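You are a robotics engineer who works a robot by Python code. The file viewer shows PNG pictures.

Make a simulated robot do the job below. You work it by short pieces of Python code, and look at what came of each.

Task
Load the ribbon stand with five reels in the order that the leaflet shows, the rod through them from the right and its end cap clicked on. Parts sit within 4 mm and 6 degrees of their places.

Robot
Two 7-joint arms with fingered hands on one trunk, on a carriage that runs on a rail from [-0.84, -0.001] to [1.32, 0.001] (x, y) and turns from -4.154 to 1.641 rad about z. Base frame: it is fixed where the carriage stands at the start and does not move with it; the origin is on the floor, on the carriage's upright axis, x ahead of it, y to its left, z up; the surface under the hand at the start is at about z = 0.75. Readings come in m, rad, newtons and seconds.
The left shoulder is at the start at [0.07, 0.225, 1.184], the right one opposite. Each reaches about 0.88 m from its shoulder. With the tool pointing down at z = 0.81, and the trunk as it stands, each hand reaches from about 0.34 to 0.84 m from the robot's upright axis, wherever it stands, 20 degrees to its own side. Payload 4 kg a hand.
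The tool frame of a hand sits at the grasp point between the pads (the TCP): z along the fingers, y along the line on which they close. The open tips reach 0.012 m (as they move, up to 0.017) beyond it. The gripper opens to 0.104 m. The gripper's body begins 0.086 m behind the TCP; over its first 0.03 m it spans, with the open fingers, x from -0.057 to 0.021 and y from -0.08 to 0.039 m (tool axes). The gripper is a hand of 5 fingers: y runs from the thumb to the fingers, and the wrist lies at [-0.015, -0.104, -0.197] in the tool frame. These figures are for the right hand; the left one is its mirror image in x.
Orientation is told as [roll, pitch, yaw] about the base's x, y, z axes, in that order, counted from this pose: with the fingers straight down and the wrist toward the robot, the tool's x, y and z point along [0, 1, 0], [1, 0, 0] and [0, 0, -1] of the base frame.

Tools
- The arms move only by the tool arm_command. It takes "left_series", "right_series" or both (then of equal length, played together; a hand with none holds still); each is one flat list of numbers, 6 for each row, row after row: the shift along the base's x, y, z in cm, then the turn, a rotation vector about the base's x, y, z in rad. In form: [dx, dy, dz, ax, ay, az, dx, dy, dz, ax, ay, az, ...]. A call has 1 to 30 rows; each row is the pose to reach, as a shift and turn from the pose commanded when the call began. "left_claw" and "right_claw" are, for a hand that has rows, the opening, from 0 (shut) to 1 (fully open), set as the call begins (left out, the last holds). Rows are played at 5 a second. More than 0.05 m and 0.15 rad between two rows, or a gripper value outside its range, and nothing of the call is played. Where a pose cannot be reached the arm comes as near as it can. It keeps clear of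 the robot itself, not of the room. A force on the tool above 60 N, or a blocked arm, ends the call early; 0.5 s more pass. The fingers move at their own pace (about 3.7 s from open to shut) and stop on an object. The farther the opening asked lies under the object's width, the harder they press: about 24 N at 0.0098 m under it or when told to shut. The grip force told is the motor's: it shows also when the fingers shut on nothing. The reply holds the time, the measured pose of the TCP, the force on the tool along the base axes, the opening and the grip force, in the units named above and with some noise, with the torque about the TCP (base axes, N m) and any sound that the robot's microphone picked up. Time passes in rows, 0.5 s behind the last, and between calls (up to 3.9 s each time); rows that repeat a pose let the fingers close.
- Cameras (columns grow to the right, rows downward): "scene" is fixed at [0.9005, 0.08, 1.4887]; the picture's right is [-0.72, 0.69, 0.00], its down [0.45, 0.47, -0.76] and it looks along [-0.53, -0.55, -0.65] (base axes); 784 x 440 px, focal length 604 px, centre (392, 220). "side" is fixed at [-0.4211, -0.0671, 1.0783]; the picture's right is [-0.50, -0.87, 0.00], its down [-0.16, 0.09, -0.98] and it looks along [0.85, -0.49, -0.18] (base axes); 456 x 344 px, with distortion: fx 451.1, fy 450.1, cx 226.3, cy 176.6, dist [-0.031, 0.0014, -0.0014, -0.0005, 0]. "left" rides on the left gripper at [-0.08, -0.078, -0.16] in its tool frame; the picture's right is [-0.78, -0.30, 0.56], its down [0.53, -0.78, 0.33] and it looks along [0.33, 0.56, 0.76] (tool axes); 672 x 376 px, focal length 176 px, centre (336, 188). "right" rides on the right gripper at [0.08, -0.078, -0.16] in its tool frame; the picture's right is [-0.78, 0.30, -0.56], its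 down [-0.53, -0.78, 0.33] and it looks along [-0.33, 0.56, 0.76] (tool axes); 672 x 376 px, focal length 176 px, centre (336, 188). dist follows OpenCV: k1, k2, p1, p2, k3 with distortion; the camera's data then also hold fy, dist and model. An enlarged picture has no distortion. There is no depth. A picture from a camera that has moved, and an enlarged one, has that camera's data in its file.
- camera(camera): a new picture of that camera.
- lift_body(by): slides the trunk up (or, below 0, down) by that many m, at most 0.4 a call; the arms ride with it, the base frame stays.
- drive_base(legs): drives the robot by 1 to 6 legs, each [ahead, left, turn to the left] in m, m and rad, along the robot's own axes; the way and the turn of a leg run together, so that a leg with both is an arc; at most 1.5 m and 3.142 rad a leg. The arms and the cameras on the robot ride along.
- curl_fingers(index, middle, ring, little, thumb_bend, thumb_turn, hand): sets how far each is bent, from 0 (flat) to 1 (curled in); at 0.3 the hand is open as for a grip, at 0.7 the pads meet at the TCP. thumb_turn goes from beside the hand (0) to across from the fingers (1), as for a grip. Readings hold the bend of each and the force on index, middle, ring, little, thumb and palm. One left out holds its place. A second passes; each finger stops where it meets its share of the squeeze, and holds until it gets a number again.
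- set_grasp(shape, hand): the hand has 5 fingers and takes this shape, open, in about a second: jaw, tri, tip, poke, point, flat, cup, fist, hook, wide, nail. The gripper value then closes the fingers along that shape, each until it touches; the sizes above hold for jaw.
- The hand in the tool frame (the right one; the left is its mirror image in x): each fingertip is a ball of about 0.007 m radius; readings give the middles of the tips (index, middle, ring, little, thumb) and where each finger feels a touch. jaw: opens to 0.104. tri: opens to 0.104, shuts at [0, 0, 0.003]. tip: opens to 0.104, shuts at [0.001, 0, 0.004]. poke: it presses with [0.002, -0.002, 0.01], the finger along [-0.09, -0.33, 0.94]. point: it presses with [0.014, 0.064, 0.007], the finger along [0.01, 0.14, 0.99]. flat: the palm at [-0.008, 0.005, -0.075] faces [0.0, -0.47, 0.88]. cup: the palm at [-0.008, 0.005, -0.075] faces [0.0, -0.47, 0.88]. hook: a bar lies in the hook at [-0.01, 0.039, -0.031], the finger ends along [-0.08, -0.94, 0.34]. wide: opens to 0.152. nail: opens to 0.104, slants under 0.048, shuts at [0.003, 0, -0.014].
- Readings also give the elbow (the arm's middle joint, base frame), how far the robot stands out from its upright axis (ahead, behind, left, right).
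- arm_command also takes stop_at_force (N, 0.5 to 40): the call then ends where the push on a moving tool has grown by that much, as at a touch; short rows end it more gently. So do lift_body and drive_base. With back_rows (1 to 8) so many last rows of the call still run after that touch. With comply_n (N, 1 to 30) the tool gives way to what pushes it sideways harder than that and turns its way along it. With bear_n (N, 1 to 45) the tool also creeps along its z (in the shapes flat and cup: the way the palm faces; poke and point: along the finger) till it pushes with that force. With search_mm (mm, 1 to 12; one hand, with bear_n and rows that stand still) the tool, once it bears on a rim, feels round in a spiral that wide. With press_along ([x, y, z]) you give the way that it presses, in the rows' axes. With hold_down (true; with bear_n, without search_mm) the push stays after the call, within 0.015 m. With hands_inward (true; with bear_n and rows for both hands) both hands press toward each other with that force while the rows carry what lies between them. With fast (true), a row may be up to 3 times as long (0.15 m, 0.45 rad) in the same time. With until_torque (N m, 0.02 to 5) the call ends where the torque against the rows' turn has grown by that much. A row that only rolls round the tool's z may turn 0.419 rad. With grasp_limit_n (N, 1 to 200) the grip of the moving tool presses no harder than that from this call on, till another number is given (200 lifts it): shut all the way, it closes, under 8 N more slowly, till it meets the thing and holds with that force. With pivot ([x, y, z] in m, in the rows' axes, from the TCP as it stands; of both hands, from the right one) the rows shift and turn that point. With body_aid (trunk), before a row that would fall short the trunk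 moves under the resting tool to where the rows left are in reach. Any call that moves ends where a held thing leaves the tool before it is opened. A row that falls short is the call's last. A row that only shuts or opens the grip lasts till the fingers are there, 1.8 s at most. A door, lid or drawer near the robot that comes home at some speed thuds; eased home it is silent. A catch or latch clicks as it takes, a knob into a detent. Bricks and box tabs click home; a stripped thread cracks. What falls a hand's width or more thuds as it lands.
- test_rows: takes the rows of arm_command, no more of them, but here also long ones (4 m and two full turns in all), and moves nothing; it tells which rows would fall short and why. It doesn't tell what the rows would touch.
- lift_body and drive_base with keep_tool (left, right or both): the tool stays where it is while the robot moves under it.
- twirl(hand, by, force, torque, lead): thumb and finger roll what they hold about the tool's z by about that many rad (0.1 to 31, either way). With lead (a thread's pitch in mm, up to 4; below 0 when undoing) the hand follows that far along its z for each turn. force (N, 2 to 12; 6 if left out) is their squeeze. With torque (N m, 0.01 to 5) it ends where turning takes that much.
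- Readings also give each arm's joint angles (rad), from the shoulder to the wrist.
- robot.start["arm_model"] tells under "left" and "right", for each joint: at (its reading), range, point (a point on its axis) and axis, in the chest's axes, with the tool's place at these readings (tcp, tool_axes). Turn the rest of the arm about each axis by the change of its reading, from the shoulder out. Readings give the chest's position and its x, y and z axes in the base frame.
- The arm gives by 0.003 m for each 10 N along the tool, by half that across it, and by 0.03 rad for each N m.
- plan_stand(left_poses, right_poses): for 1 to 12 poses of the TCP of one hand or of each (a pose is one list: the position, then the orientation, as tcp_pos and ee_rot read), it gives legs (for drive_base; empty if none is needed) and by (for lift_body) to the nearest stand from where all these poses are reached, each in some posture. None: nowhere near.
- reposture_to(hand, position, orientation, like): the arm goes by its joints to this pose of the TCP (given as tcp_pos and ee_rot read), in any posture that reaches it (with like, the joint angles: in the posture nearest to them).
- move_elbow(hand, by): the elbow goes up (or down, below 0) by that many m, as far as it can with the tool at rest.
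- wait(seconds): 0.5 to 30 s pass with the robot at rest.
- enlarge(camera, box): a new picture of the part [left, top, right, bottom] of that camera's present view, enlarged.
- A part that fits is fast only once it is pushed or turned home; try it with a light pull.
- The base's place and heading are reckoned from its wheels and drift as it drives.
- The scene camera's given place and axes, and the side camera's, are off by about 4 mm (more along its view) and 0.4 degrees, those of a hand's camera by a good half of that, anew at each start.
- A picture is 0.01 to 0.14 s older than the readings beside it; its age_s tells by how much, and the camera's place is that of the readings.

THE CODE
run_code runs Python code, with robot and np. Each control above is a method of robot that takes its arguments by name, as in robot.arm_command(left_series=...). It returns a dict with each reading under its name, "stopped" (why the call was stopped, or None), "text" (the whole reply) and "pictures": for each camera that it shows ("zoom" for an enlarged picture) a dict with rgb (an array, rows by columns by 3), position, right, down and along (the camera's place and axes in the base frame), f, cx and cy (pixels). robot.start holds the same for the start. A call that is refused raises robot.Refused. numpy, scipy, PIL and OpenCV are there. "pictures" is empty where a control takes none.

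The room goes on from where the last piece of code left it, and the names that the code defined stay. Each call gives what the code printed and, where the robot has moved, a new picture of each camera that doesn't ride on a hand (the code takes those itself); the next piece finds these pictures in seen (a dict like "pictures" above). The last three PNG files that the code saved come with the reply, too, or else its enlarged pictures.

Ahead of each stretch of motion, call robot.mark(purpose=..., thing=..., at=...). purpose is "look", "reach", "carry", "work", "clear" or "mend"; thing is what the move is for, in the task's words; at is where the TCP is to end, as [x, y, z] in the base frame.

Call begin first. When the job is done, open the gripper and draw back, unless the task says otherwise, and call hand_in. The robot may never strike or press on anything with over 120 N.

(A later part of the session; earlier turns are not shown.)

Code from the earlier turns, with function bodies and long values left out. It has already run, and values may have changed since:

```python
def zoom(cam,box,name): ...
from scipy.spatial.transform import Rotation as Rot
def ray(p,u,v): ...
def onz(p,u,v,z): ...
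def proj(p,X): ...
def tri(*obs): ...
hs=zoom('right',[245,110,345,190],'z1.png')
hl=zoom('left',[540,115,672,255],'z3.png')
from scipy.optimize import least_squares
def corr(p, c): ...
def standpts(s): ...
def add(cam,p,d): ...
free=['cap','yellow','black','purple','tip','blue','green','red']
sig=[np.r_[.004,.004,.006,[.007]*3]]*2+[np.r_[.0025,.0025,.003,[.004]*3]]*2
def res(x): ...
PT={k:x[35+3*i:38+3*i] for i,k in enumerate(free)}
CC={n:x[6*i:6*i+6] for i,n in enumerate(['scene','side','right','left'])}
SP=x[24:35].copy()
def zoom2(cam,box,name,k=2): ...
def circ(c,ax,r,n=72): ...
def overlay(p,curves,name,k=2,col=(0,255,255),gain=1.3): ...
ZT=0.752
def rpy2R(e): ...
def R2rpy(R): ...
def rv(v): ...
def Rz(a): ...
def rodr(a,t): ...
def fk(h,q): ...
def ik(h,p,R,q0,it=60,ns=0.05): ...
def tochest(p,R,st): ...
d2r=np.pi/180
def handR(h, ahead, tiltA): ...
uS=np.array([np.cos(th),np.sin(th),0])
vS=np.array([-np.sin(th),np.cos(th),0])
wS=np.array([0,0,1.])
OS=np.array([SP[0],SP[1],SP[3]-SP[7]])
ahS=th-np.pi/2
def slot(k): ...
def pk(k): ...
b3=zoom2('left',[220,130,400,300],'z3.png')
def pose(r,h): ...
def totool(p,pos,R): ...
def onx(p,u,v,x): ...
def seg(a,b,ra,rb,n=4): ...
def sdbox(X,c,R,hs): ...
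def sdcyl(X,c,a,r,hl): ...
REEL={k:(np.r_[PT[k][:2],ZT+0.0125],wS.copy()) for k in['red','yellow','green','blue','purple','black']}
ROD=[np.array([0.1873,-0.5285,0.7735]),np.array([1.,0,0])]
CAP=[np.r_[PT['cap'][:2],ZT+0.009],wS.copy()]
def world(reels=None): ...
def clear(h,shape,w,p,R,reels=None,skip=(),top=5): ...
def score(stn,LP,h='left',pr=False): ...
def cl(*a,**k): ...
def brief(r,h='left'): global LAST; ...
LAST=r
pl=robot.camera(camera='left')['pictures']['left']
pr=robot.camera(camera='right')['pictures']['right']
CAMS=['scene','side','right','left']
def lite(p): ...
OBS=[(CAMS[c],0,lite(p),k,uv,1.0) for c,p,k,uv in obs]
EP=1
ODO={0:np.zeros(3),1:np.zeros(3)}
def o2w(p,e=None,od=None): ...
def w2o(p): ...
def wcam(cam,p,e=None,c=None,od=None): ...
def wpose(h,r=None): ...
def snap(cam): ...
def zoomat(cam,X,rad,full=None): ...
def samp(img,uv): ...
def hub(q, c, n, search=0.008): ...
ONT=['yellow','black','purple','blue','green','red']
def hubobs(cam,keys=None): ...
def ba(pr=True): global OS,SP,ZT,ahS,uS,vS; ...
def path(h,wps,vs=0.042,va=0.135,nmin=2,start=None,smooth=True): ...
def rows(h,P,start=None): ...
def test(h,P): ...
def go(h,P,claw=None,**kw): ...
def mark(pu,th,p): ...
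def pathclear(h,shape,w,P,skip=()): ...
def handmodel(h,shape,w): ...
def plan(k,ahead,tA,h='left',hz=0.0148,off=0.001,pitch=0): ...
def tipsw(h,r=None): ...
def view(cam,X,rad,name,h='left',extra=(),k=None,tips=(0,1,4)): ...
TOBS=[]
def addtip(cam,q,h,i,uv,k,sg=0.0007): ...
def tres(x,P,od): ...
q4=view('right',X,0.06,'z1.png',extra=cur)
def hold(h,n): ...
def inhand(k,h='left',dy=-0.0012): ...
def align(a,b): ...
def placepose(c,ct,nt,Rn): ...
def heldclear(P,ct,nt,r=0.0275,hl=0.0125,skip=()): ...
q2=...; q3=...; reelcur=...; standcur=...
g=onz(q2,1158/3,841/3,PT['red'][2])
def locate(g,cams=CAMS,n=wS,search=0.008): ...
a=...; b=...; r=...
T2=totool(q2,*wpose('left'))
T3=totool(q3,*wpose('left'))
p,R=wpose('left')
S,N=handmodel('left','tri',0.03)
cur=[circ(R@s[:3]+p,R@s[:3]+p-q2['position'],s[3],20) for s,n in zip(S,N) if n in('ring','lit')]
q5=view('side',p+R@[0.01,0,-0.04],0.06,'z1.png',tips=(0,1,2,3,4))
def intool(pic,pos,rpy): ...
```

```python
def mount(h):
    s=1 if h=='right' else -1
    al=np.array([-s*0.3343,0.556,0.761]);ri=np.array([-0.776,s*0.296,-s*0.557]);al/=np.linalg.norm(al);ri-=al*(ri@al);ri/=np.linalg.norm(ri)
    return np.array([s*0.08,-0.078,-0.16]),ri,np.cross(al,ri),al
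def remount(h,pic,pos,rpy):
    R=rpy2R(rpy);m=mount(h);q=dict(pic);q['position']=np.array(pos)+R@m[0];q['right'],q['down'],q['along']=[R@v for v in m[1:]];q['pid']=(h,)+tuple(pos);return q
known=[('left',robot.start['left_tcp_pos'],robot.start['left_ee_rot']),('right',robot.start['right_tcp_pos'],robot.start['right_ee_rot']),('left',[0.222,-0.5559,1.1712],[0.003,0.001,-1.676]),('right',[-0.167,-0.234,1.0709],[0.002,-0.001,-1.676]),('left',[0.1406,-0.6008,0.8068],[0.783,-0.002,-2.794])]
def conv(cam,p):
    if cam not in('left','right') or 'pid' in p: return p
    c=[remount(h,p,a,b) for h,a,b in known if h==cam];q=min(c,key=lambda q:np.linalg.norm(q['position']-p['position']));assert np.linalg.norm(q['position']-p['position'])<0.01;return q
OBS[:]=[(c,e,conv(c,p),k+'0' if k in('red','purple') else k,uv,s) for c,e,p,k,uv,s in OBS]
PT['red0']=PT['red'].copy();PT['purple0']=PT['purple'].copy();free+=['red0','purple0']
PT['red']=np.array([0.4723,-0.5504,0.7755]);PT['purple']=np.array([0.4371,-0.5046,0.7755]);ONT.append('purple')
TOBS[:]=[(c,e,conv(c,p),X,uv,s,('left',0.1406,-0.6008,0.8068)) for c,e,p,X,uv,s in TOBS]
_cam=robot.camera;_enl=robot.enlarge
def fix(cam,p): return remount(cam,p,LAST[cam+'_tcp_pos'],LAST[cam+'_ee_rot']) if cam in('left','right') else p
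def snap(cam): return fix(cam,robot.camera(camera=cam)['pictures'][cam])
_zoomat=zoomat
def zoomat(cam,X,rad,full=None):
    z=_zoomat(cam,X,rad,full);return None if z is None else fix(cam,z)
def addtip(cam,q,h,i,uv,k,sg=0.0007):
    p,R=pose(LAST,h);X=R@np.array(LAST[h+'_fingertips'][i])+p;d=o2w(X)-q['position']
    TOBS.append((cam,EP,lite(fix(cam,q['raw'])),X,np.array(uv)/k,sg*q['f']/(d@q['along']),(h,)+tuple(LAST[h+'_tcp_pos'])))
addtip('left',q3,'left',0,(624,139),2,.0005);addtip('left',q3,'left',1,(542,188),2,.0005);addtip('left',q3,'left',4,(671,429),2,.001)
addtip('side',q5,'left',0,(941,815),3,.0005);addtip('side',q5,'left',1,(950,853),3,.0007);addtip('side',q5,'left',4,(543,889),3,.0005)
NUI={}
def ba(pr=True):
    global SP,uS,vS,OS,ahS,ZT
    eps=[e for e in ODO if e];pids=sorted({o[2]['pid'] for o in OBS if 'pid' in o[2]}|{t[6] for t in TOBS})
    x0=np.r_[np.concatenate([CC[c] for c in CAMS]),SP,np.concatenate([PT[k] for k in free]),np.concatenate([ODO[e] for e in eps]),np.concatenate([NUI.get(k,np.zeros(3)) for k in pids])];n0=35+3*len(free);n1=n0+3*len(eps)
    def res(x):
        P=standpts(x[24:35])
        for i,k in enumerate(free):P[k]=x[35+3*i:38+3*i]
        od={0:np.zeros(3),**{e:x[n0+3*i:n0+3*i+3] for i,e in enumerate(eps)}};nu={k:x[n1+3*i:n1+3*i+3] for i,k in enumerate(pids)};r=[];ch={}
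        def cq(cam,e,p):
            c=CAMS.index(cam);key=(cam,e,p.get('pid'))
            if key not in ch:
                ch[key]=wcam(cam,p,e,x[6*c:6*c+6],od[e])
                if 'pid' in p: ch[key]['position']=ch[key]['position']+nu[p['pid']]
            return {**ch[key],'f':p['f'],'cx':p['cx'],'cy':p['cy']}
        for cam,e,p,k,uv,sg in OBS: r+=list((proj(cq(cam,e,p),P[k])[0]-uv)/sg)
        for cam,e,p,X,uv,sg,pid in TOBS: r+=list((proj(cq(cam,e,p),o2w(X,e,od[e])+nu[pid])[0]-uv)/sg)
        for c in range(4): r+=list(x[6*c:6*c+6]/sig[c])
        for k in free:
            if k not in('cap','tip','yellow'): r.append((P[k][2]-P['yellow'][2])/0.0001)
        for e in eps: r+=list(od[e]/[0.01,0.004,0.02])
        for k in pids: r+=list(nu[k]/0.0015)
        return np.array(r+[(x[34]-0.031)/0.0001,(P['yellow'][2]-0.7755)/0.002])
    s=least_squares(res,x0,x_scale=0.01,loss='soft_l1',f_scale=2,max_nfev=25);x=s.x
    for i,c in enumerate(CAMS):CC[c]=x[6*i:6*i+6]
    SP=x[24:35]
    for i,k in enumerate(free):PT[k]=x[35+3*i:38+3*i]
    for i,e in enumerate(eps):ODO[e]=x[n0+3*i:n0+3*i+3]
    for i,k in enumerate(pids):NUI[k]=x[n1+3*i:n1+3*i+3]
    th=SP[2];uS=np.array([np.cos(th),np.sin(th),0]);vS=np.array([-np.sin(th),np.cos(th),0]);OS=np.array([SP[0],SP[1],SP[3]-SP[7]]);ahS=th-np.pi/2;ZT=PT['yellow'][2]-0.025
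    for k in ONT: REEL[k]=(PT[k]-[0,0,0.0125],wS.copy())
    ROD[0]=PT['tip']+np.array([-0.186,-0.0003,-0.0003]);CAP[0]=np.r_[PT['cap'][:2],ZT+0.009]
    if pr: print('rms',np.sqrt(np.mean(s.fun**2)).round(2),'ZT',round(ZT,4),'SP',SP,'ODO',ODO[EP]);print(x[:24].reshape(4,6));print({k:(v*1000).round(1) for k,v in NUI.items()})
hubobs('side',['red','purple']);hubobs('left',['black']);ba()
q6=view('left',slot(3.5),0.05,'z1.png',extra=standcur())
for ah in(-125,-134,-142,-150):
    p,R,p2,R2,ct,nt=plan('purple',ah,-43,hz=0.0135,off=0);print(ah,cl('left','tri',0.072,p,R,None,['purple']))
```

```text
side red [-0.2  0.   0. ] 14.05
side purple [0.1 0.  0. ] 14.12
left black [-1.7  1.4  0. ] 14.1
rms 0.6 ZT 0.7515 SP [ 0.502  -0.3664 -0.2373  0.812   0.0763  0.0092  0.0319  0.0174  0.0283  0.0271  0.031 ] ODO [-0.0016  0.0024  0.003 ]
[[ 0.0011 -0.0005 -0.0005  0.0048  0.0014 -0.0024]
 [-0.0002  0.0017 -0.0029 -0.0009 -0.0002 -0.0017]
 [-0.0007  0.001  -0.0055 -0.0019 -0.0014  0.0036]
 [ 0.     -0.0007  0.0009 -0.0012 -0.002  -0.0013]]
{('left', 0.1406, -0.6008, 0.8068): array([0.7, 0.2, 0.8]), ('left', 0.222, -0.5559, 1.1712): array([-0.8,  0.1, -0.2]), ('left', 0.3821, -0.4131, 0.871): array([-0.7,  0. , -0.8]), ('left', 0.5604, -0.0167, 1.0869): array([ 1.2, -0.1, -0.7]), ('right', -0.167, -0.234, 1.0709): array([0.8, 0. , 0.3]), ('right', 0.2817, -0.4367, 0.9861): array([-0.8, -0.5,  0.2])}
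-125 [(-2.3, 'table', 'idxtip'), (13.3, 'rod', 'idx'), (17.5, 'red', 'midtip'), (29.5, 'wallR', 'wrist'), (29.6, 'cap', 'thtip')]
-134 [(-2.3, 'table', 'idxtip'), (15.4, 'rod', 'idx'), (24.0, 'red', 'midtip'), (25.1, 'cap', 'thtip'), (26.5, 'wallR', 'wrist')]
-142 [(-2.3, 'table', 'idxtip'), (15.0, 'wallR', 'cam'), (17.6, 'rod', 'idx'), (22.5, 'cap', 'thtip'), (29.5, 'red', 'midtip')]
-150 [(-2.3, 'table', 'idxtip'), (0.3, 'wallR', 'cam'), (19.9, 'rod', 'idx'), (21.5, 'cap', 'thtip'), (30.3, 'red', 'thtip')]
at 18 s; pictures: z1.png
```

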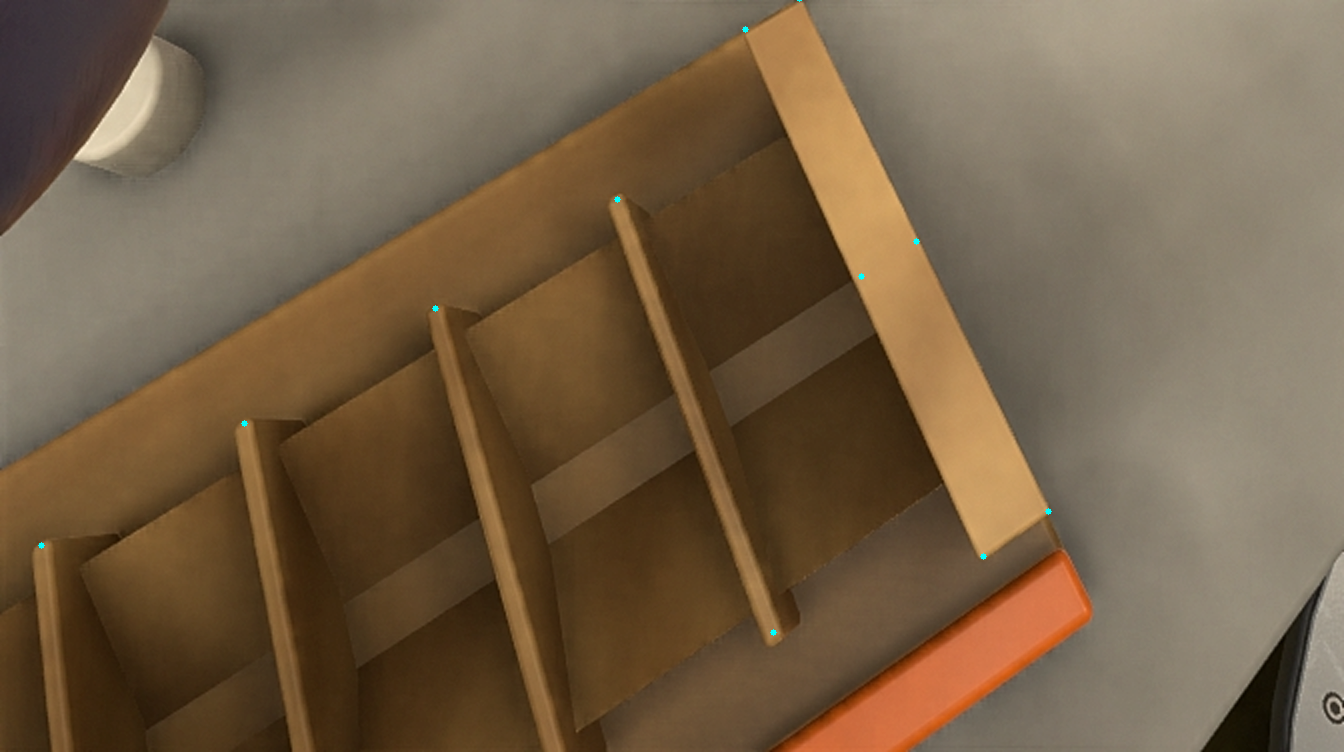

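```python
def addobs(cam,q,d,k,sg=1.0):
    for n,uv in d.items(): OBS.append((cam,EP,lite(q['raw']),n,np.array(uv)/k,sg))
addobs('left',q6,dict(Rib=(745,31),Rob=(800,3),Rif=(983,556),Rof=(1048,513),d3b=(618,201),d3f=(773,636),d2b=(435,310),d1b=(244,425),d0b=(41,547)),2,1.5);ba(False)
def handmodel(h,shape,w):
    y=w/2+0.007;S=[];N=[]
    def add(n,l):
        S.extend(l);N.extend([n]*len(l))
    def finger(n,mcp,tipx,dz=0,dy=0):
        mcp=np.array(mcp);xx=lambda t:mcp[0]+(tipx-mcp[0])*t
        tip=[tipx,y,0.004+dz];dip=[xx(.8),0.0306+0.66*(y-0.0215)+dy*.6,-0.0105+dz];pip=[xx(.48),0.031+0.41*(y-0.0215)+dy,-0.034+dz*.7]
        add(n+'tip',seg(tip,dip,.0066,.007,3));add(n,seg(dip,pip,.0085,.0095)+seg(pip,mcp,.0095,.0105,5))
    finger('idx',[0.013,0.031,-0.070],{'tip':0.001,'tri':0.009,'jaw':0.006}[shape])
    def curled(n,mcp,pip,dip,tip): add(n,seg(mcp,pip,.0105,.0095)+seg(pip,dip,.0095,.009)+seg(dip,tip,.008,.007,3))
    if shape=='tip': curled('mid',[-0.006,0.033,-0.068],[-0.008,0.032,-0.027],[-0.008,0.008,-0.025],[-0.0086,-0.0045,-0.042])
    else: finger('mid',[-0.006,0.033,-0.068],-0.0087 if shape=='tri' else -0.011,0,0.005)
    if shape=='jaw':
        finger('ring',[-0.026,0.028,-0.071],-0.028,-0.003);finger('lit',[-0.046,0.02,-0.078],-0.043,-0.018)
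    else:
        curled('ring',[-0.026,0.028,-0.071],[-0.026,0.025,-0.032],[-0.025,0.002,-0.036],[-0.025,-0.008,-0.053])
        curled('lit',[-0.046,0.02,-0.078],[-0.042,0.018,-0.043],[-0.04,0,-0.044],[-0.037,-0.009,-0.06])
    cmc=[0.009,-0.021,-0.087];tip=[0,-y-0.001,0.003];mcp=[0.004,-0.03-0.25*(y-0.023),-0.049];ip=[0.001,-0.032-0.52*(y-0.023),-0.017]
    add('thtip',seg(tip,ip,.0078,.008,3));add('thumb',seg(ip,mcp,.010,.011)+seg(mcp,cmc,.012,.015))
    for xx in(0.005,-0.017,-0.04): add('palm',seg([xx,0.02,-0.083],[xx*0.7-0.004,-0.035,-0.12],.018,.026))
    add('wrist',seg([-0.015,-0.055,-0.135],[-0.015,-0.075,-0.16],.042,.045,2)+[np.array([-0.015,-0.104,-0.197,0.058])])
    add('cam',[np.array([0.086,-0.083,-0.169,0.025])]+seg([0.02,-0.075,-0.16],[0.08,-0.083,-0.169],.01,.01))
    S=np.array(S)
    if h=='left':S[:,0]*=-1
    return S,N
p,R,p2,R2,ct,nt=plan('purple',-135,-42,hz=0.0132,off=-0.001)
print(cl('left','tri',0.072,p,R,None,['purple']));print(cl('left','tri',0.05,p2,R2,None,['purple']))
P=path('left',[(p+[0,0,0.035],R)]);c_=pathclear('left','tri',0.06,P);print(c_);t=test('left',P)
if 'every row is in reach' in t['text'] and c_[0][0]>3:
    mark('mend','purple reel',p);r=go('left',P,claw=0.70)
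    hubobs('left');hubobs('scene',['red','purple']);ba()
    cur=reelcur(*REEL['purple']);X=wpose('left')[0]-[0,0,0.015]
    q1=view('scene',X,0.06,'z1.png',extra=cur);q2=view('side',X,0.06,'z2.png',extra=cur);q3=view('left',X,0.06,'z3.png',extra=cur)
```

```text
[(0.6, 'table', 'idxtip'), (14.3, 'rod', 'idx'), (25.9, 'cap', 'thtip'), (26.9, 'red', 'midtip'), (28.0, 'wallR', 'wrist')]
[(2.1, 'wallR', 'idxtip'), (2.4, 'div', 'midtip'), (12.9, 'base', 'midtip'), (20.1, 'wallL', 'palm'), (29.0, 'table', 'midtip')]
[(13.2, 'purple', 'idxtip', 10), (30.1, 'rod', 'idx', 10), (32.1, 'wallR', 'thtip', 3), (35.3, 'red', 'midtip', 10), (35.6, 'table', 'idxtip', 10)]
11 rows: every row is in reach
left fingertips at the last pose, as now bent (base frame): [[0.42, -0.513, 0.794], [0.428, -0.523, 0.806], [0.429, -0.482, 0.862], [0.433, -0.484, 0.874], [0.456, -0.486, 0.8]]
t 21.0 stopped None {'tcp_pos': [0.4369, -0.5007, 0.8032], 'ee_rot': [0.734, -0.003, -2.361], 'force': [-0.3, -0.8, -0.3], 'moment': [0.01, 0.01, 0.04], 'width': 0.0735, 'grip_force': 0.1, 'shape': 'tri', 'bend': [0.42, 0.42, 0.95, 0.96, 0.42, 0.99], 'finger forces': [0.0, 0.1, 0.0, 0.0, 0.0, 0.0], 'fingertips': [[-0.0092, 0.044, 0.0037], [0.0089, 0.0424, 0.0042], [0.0248, -0.0068, -0.0561], [0.0376, -0.0072, -0.0613], [0.0002, -0.0454, 0.0031]], 'joint angles': [0.785, 0.771, -1.688, 1.943, -0.246, -1.23, 0.791], 'elbow': [0.7184, -0.2981, 1.0809], "joints allow a turn about the tool's z of": [4.189, -2.618]} base [0.297, 0.0021, -1.673] chest [0.2994, -0.0003, 1.2684] {"left joints allow a turn about the tool's z of": [4.189, -2.618]}
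  err mm [-0.7  0.2  0.4] deg [-0.16  0.08 -0.16]
left yellow [1.  3.1 0. ] 13.74
left black [2.6 4.2 0. ] 13.78
left green [-2.1  2.4  0. ] 13.83
left red [-0.4  2.3  0. ] 13.83
left purple [-0.   1.6  0. ] 13.9
rms 0.58 ZT 0.7513 SP [ 0.5021 -0.3666 -0.2373  0.8119  0.0764  0.0091  0.0319  0.0174  0.0283  0.0271  0.031 ] ODO [-0.0006  0.0019  0.0014]
[[ 0.0014 -0.0007 -0.001   0.0046  0.0009 -0.0025]
 [ 0.0001  0.0016 -0.0031 -0.001  -0.0002 -0.0016]
 [-0.0007  0.001  -0.0056 -0.0019 -0.0014  0.0033]
 [ 0.0001 -0.001   0.0004 -0.0023 -0.0025 -0.002 ]]
{('left', 0.1406, -0.6008, 0.8068): array([ 0.8, -0. ,  0.6]), ('left', 0.222, -0.5559, 1.1712): array([-0.8, -0.1, -0.5]), ('left', 0.3821, -0.4131, 0.871): array([-0.5,  0.1, -0.8]), ('left', 0.5604, -0.0167, 1.0869): array([ 1.2,  0. , -1. ]), ('right', -0.167, -0.234, 1.0709): array([0.9, 0.1, 0.4]), ('right', 0.2817, -0.4367, 0.9861): array([-0.8, -0.5,  0.1]), ('left', 0.4369, -0.5007, 0.8032): array([-0.4,  0.2,  0.8])}
at 21 s; pictures: scene, side, z1.png, z2.png, z3.png
```

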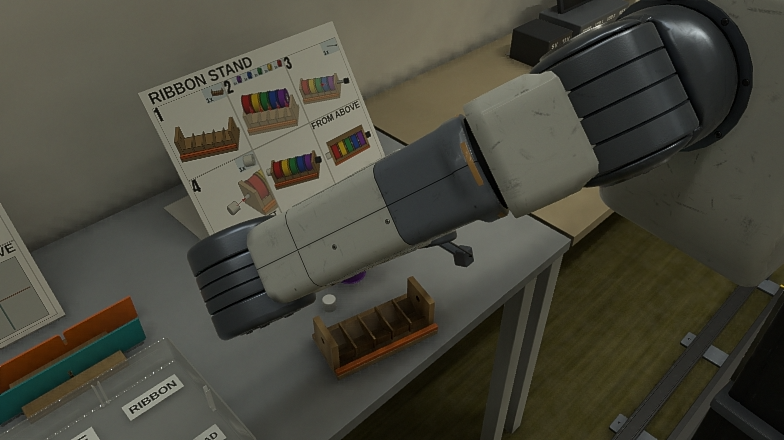

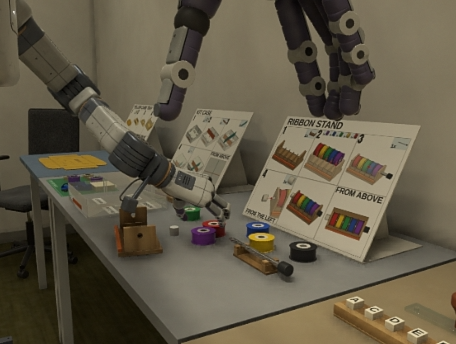

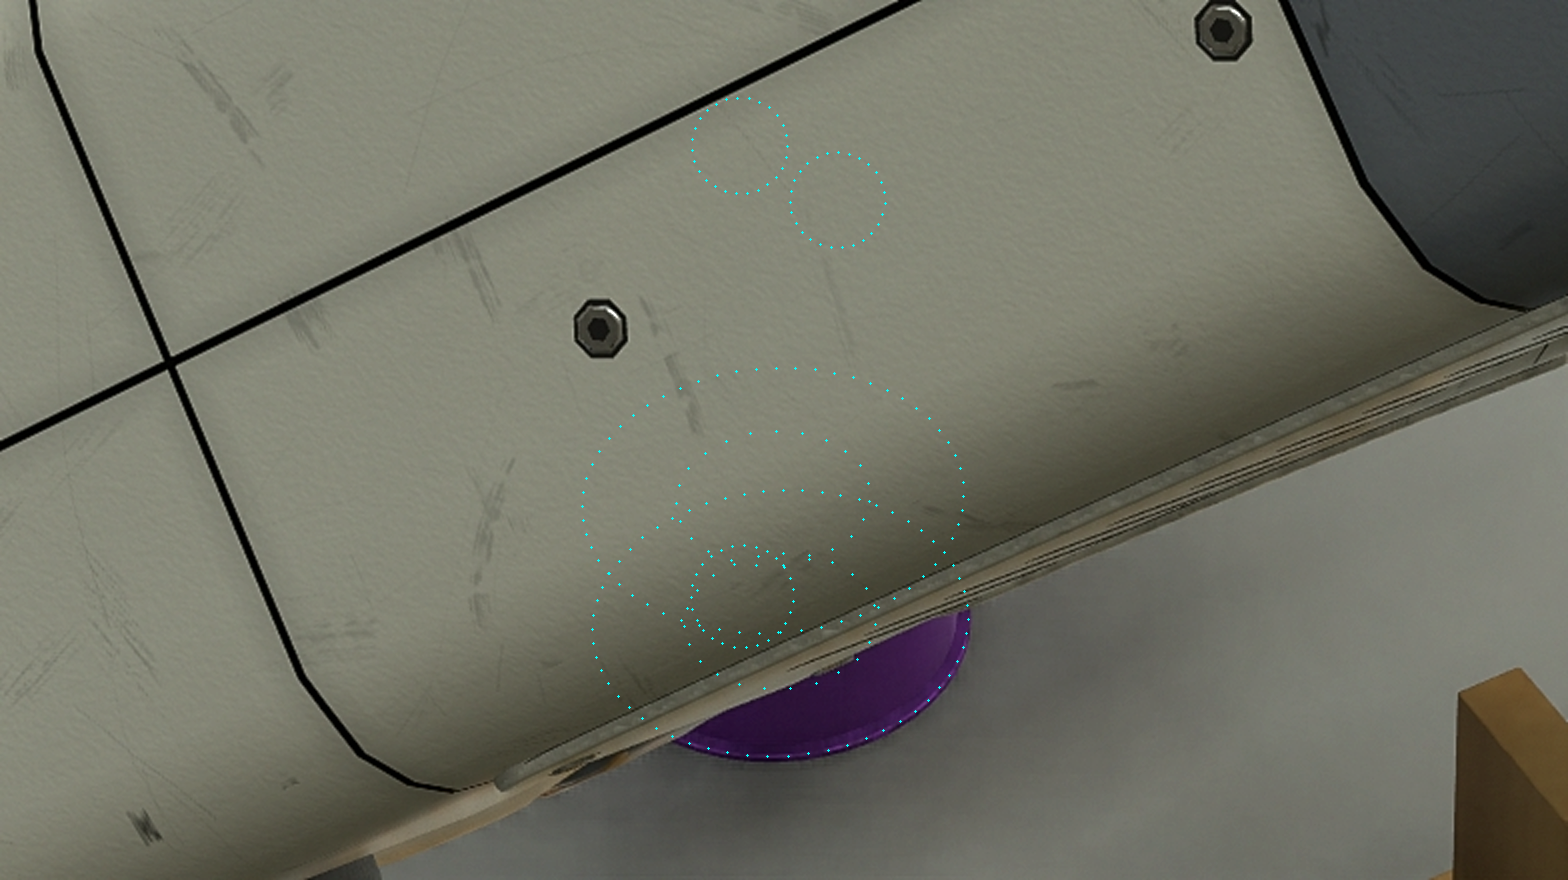

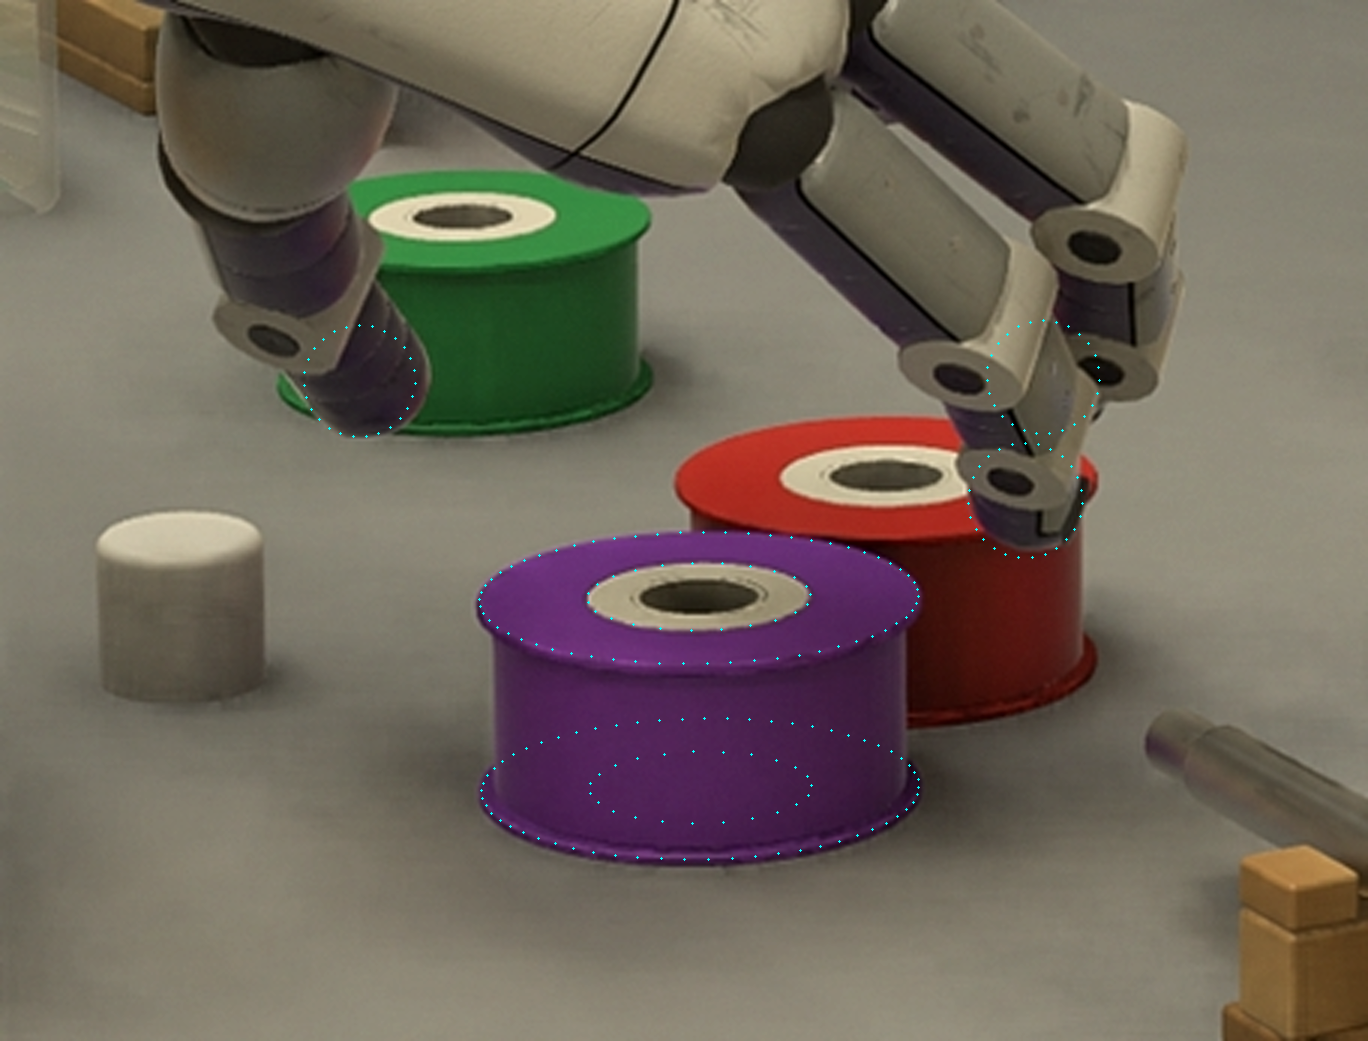

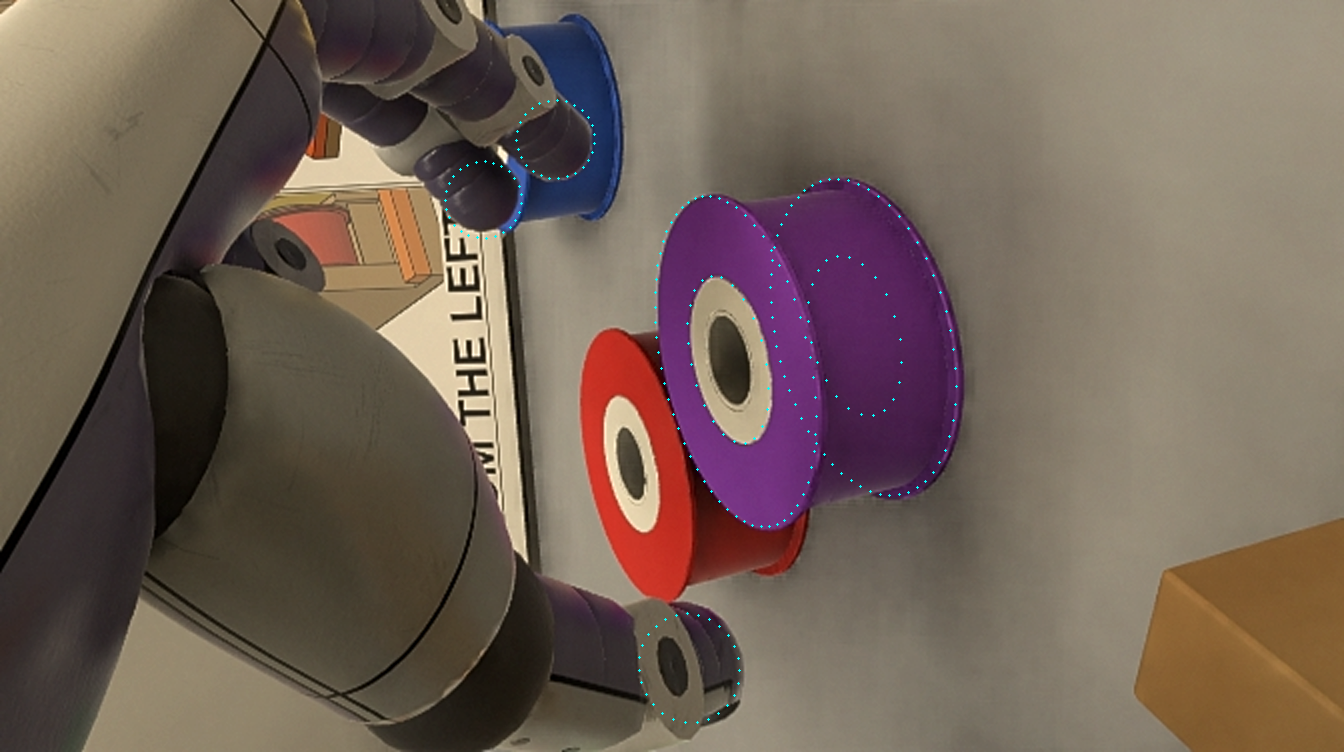

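```python
pm,Rm_=pose(LAST,'left')
CMD={'left':(pm-np.array([-0.7,0.2,0.4])/1000,rv(-np.array([-0.16,0.08,-0.16])*d2r)@Rm_),'right':pose(LAST,'right')}
def cpose(h): return o2w(CMD[h][0]),Rz(ODO[EP][2])@CMD[h][1]
_path=path
def path(h,wps,start=None,**k): return _path(h,wps,start=start or cpose(h),**k)
def rows(h,P):
    p0,Ra=cpose(h);Q=Rz(-ODO[EP][2])
    return [float(v) for p,R in P for v in np.r_[100*Q@(p-p0),Q@Rot.from_matrix(R@Ra.T).as_rotvec()]]
def brief(r,h='left'):
    global LAST
    LAST=r
    print('t',r['time'],'stopped',r['stopped'],'heard',r.get('heard'),{k[len(h)+1:]:v for k,v in r.items() if k.startswith(h+'_') and k[len(h)+1:] not in('shape',)})
def go(h,P,claw=None,**kw):
    a={h+'_series':rows(h,P)}
    if claw is not None:a[h+'_claw']=float(claw)
    r=robot.arm_command(**a,**kw);brief(r,h);p,R=wpose(h)
    CMD[h]=pose(r,h) if (r['stopped'] or 'bear_n' in kw or 'comply_n' in kw) else (w2o(P[-1][0]),Rz(-ODO[EP][2])@P[-1][1])
    print('  err mm',((p-P[-1][0])*1000).round(1),'deg',(Rot.from_matrix(R@P[-1][1].T).as_rotvec()/d2r).round(2));return r
def grip(h,claw,**kw): return go(h,[cpose(h)],claw=claw,**kw)
p,R,p2,R2,ct,nt=plan('purple',-135,-42,hz=0.0126,off=-0.001);p=p+R@[0,0.0012,0]
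mark('mend','purple reel',p)
r=go('left',path('left',[(p,R)],vs=0.012))
r=grip('left',0.0,grasp_limit_n=12)
ct,nt=inhand('purple',dy=0);print(ct,nt)
def heldcur(h='left'):
    p,R=wpose(h);return reelcur(p+R@ct,R@nt)
q3=view('left',wpose('left')[0],0.045,'z1.png',extra=heldcur())
r=go('left',path('left',[(p+[0,0,0.01],R)],vs=0.006))
q3=view('left',wpose('left')[0],0.045,'z2.png',extra=heldcur());q2=view('side',wpose('left')[0],0.045,'z3.png',extra=heldcur())
```

```text
t 22.2 stopped None heard None {'tcp_pos': [0.437, -0.5012, 0.768], 'ee_rot': [0.734, -0.003, -2.361], 'force': [-0.3, 0.4, 0.3], 'moment': [0.01, 0.01, 0.03], 'width': 0.0735, 'grip_force': 0.0, 'bend': [0.42, 0.42, 0.95, 0.96, 0.42, 0.99], 'finger forces': [0.0, 0.0, 0.0, 0.0, 0.1, 0.0], 'fingertips': [[-0.0092, 0.044, 0.0037], [0.0089, 0.0424, 0.0042], [0.0248, -0.0068, -0.0561], [0.0376, -0.0072, -0.0613], [0.0002, -0.0454, 0.0031]], 'joint angles': [0.733, 0.73, -1.689, 1.827, -0.307, -1.171, 0.838], 'elbow': [0.7068, -0.2889, 1.068]}
  err mm [-0.   0.6  1.1] deg [-0.16  0.08 -0.19]
t 24.0 stopped None heard None {'tcp_pos': [0.4368, -0.5011, 0.768], 'ee_rot': [0.734, -0.006, -2.362], 'force': [-0.1, -0.6, 0.2], 'mean force': [0.17, 0.14, 0.17], 'moment': [0.0, 0.04, 0.0], 'width': 0.0478, 'grip_force': 12.1, 'bend': [0.51, 0.52, 0.98, 0.99, 0.5, 1.0], 'finger forces': [6.2, 6.0, 0.0, 0.1, 11.5, 0.1], 'fingertips': [[-0.0087, 0.0309, 0.0049], [0.0087, 0.0296, 0.0031], [0.0241, -0.0075, -0.0594], [0.0355, -0.0068, -0.0663], [0.0, -0.0339, 0.0035]], 'touch': [[-0.0082, 0.0273, 0.0049], [0.0063, 0.0263, 0.0026], None, None, [-0.001, -0.0296, 0.0031]], 'joint angles': [0.733, 0.73, -1.689, 1.829, -0.307, -1.171, 0.84], 'elbow': [0.7068, -0.2889, 1.068]}
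  err mm [-0.2  0.7  1.1] deg [-0.28  0.2  -0.25]
[-0.0011 -0.0009  0.0046] [ 0.6698  0.006  -0.7425]
t 24.8 stopped None heard None {'tcp_pos': [0.4373, -0.5011, 0.7753], 'ee_rot': [0.734, -0.004, -2.362], 'force': [0.8, -0.7, -0.1], 'moment': [-0.02, 0.0, -0.02], 'width': 0.0475, 'grip_force': 11.8, 'bend': [0.51, 0.52, 1.0, 1.0, 0.52, 1.0], 'finger forces': [5.8, 6.0, 0.1, 0.1, 11.5, 0.1], 'fingertips': [[-0.0087, 0.0309, 0.0049], [0.0084, 0.0302, 0.004], [0.0251, -0.0046, -0.0651], [0.037, -0.006, -0.0706], [0.0, -0.0339, 0.0035]], 'touch': [[-0.0086, 0.025, 0.0045], [0.0073, 0.0263, 0.0026], None, None, [-0.0002, -0.0288, 0.0028]], 'joint angles': [0.742, 0.737, -1.682, 1.854, -0.291, -1.183, 0.822], 'elbow': [0.7096, -0.292, 1.0721]}
  err mm [ 0.3  0.7 -1.6] deg [-0.2   0.12 -0.25]
at 25 s; pictures: scene, side, z1.png, z2.png, z3.png
```

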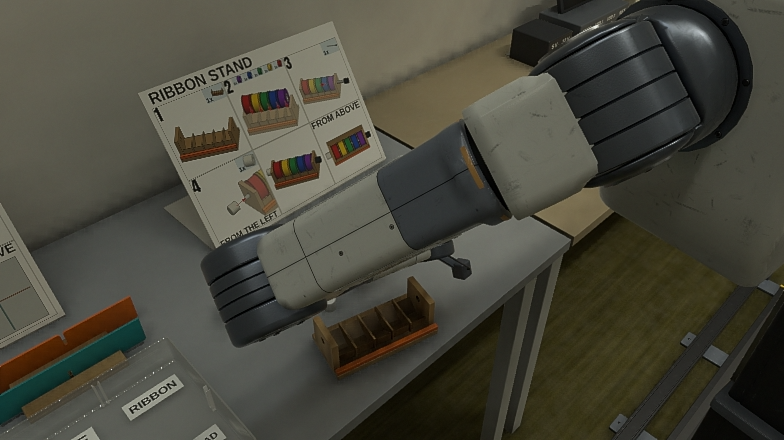

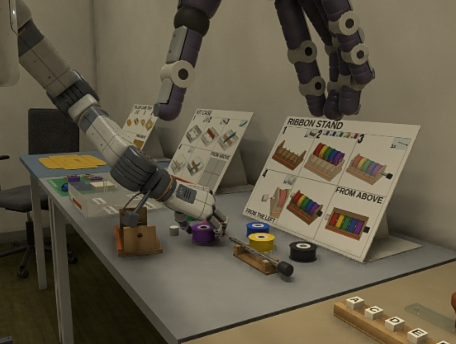

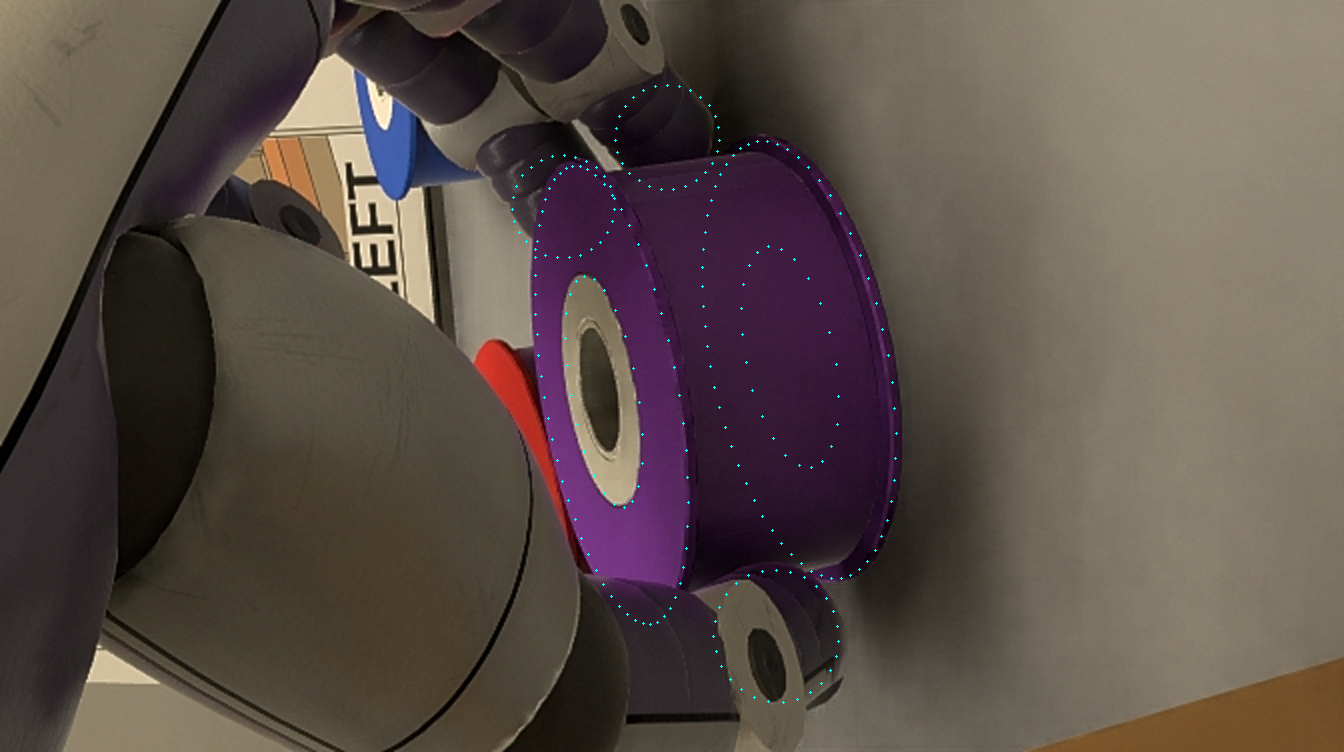

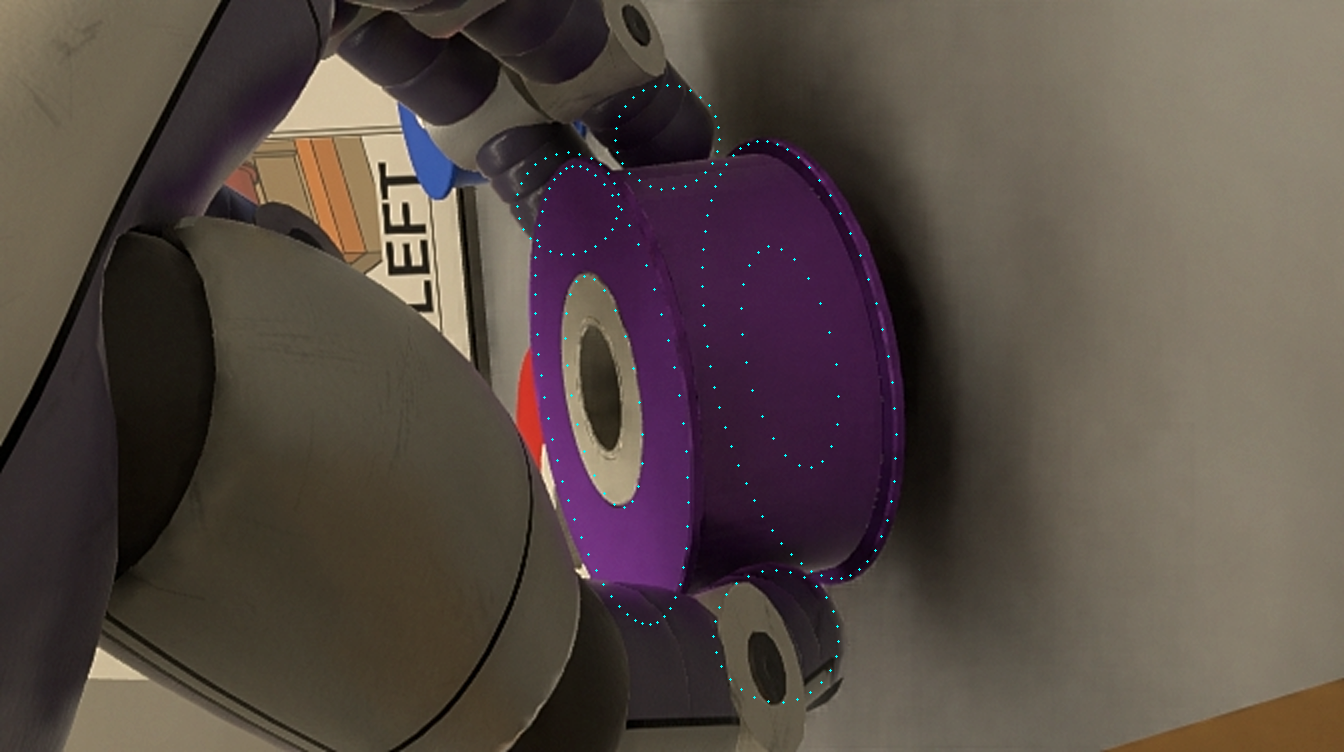

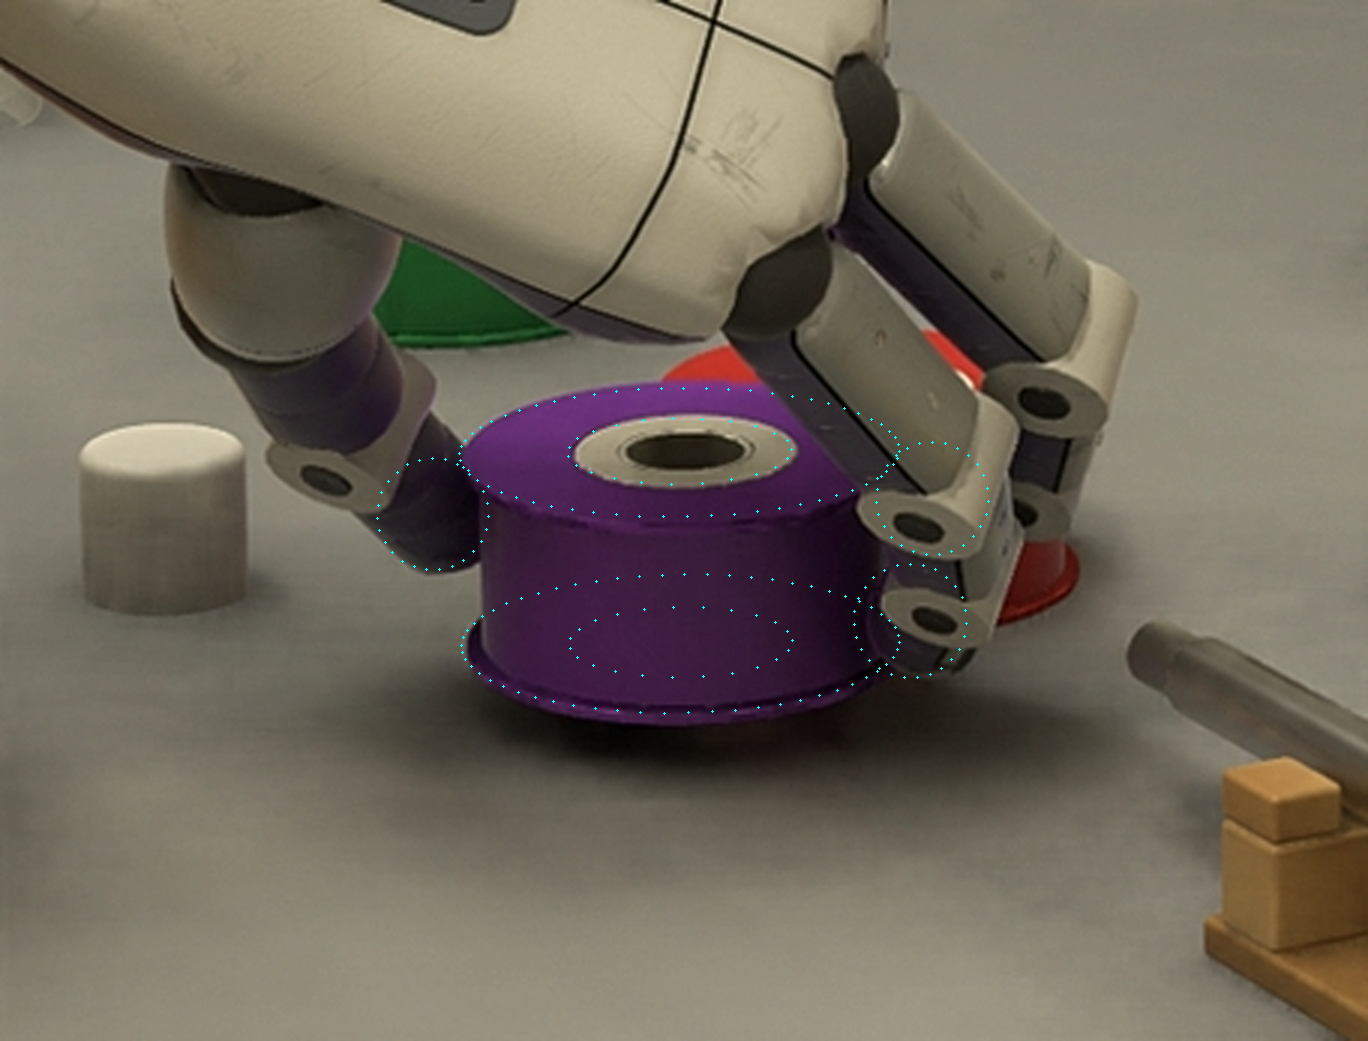

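```python
r=robot.wait(seconds=3);brief(r)
q3=view('left',wpose('left')[0],0.045,'z2.png',extra=heldcur());q2=view('side',wpose('left')[0],0.045,'z3.png',extra=heldcur())
```

```text
t 27.8 stopped None heard None {'tcp_pos': [0.4374, -0.5014, 0.7753], 'ee_rot': [0.734, -0.004, -2.362], 'force': [-0.3, 0.4, 0.0], 'mean force': [-0.03, -0.08, -0.26], 'moment': [0.01, 0.02, -0.03], 'width': 0.0475, 'grip_force': 12.2, 'bend': [0.51, 0.52, 1.0, 1.0, 0.52, 1.0], 'finger forces': [5.8, 5.9, 0.0, 0.0, 11.6, 0.0], 'fingertips': [[-0.0087, 0.0309, 0.0049], [0.0084, 0.0302, 0.004], [0.0251, -0.0046, -0.0651], [0.037, -0.006, -0.0706], [0.0, -0.0339, 0.0035]], 'touch': [[-0.0076, 0.026, 0.0047], [0.0068, 0.0268, 0.0027], None, None, [0.0004, -0.0289, 0.003]], 'joint angles': [0.742, 0.737, -1.682, 1.854, -0.291, -1.183, 0.822], 'elbow': [0.7096, -0.292, 1.0721]}
at 28 s; pictures: scene, side, z2.png, z3.png
```

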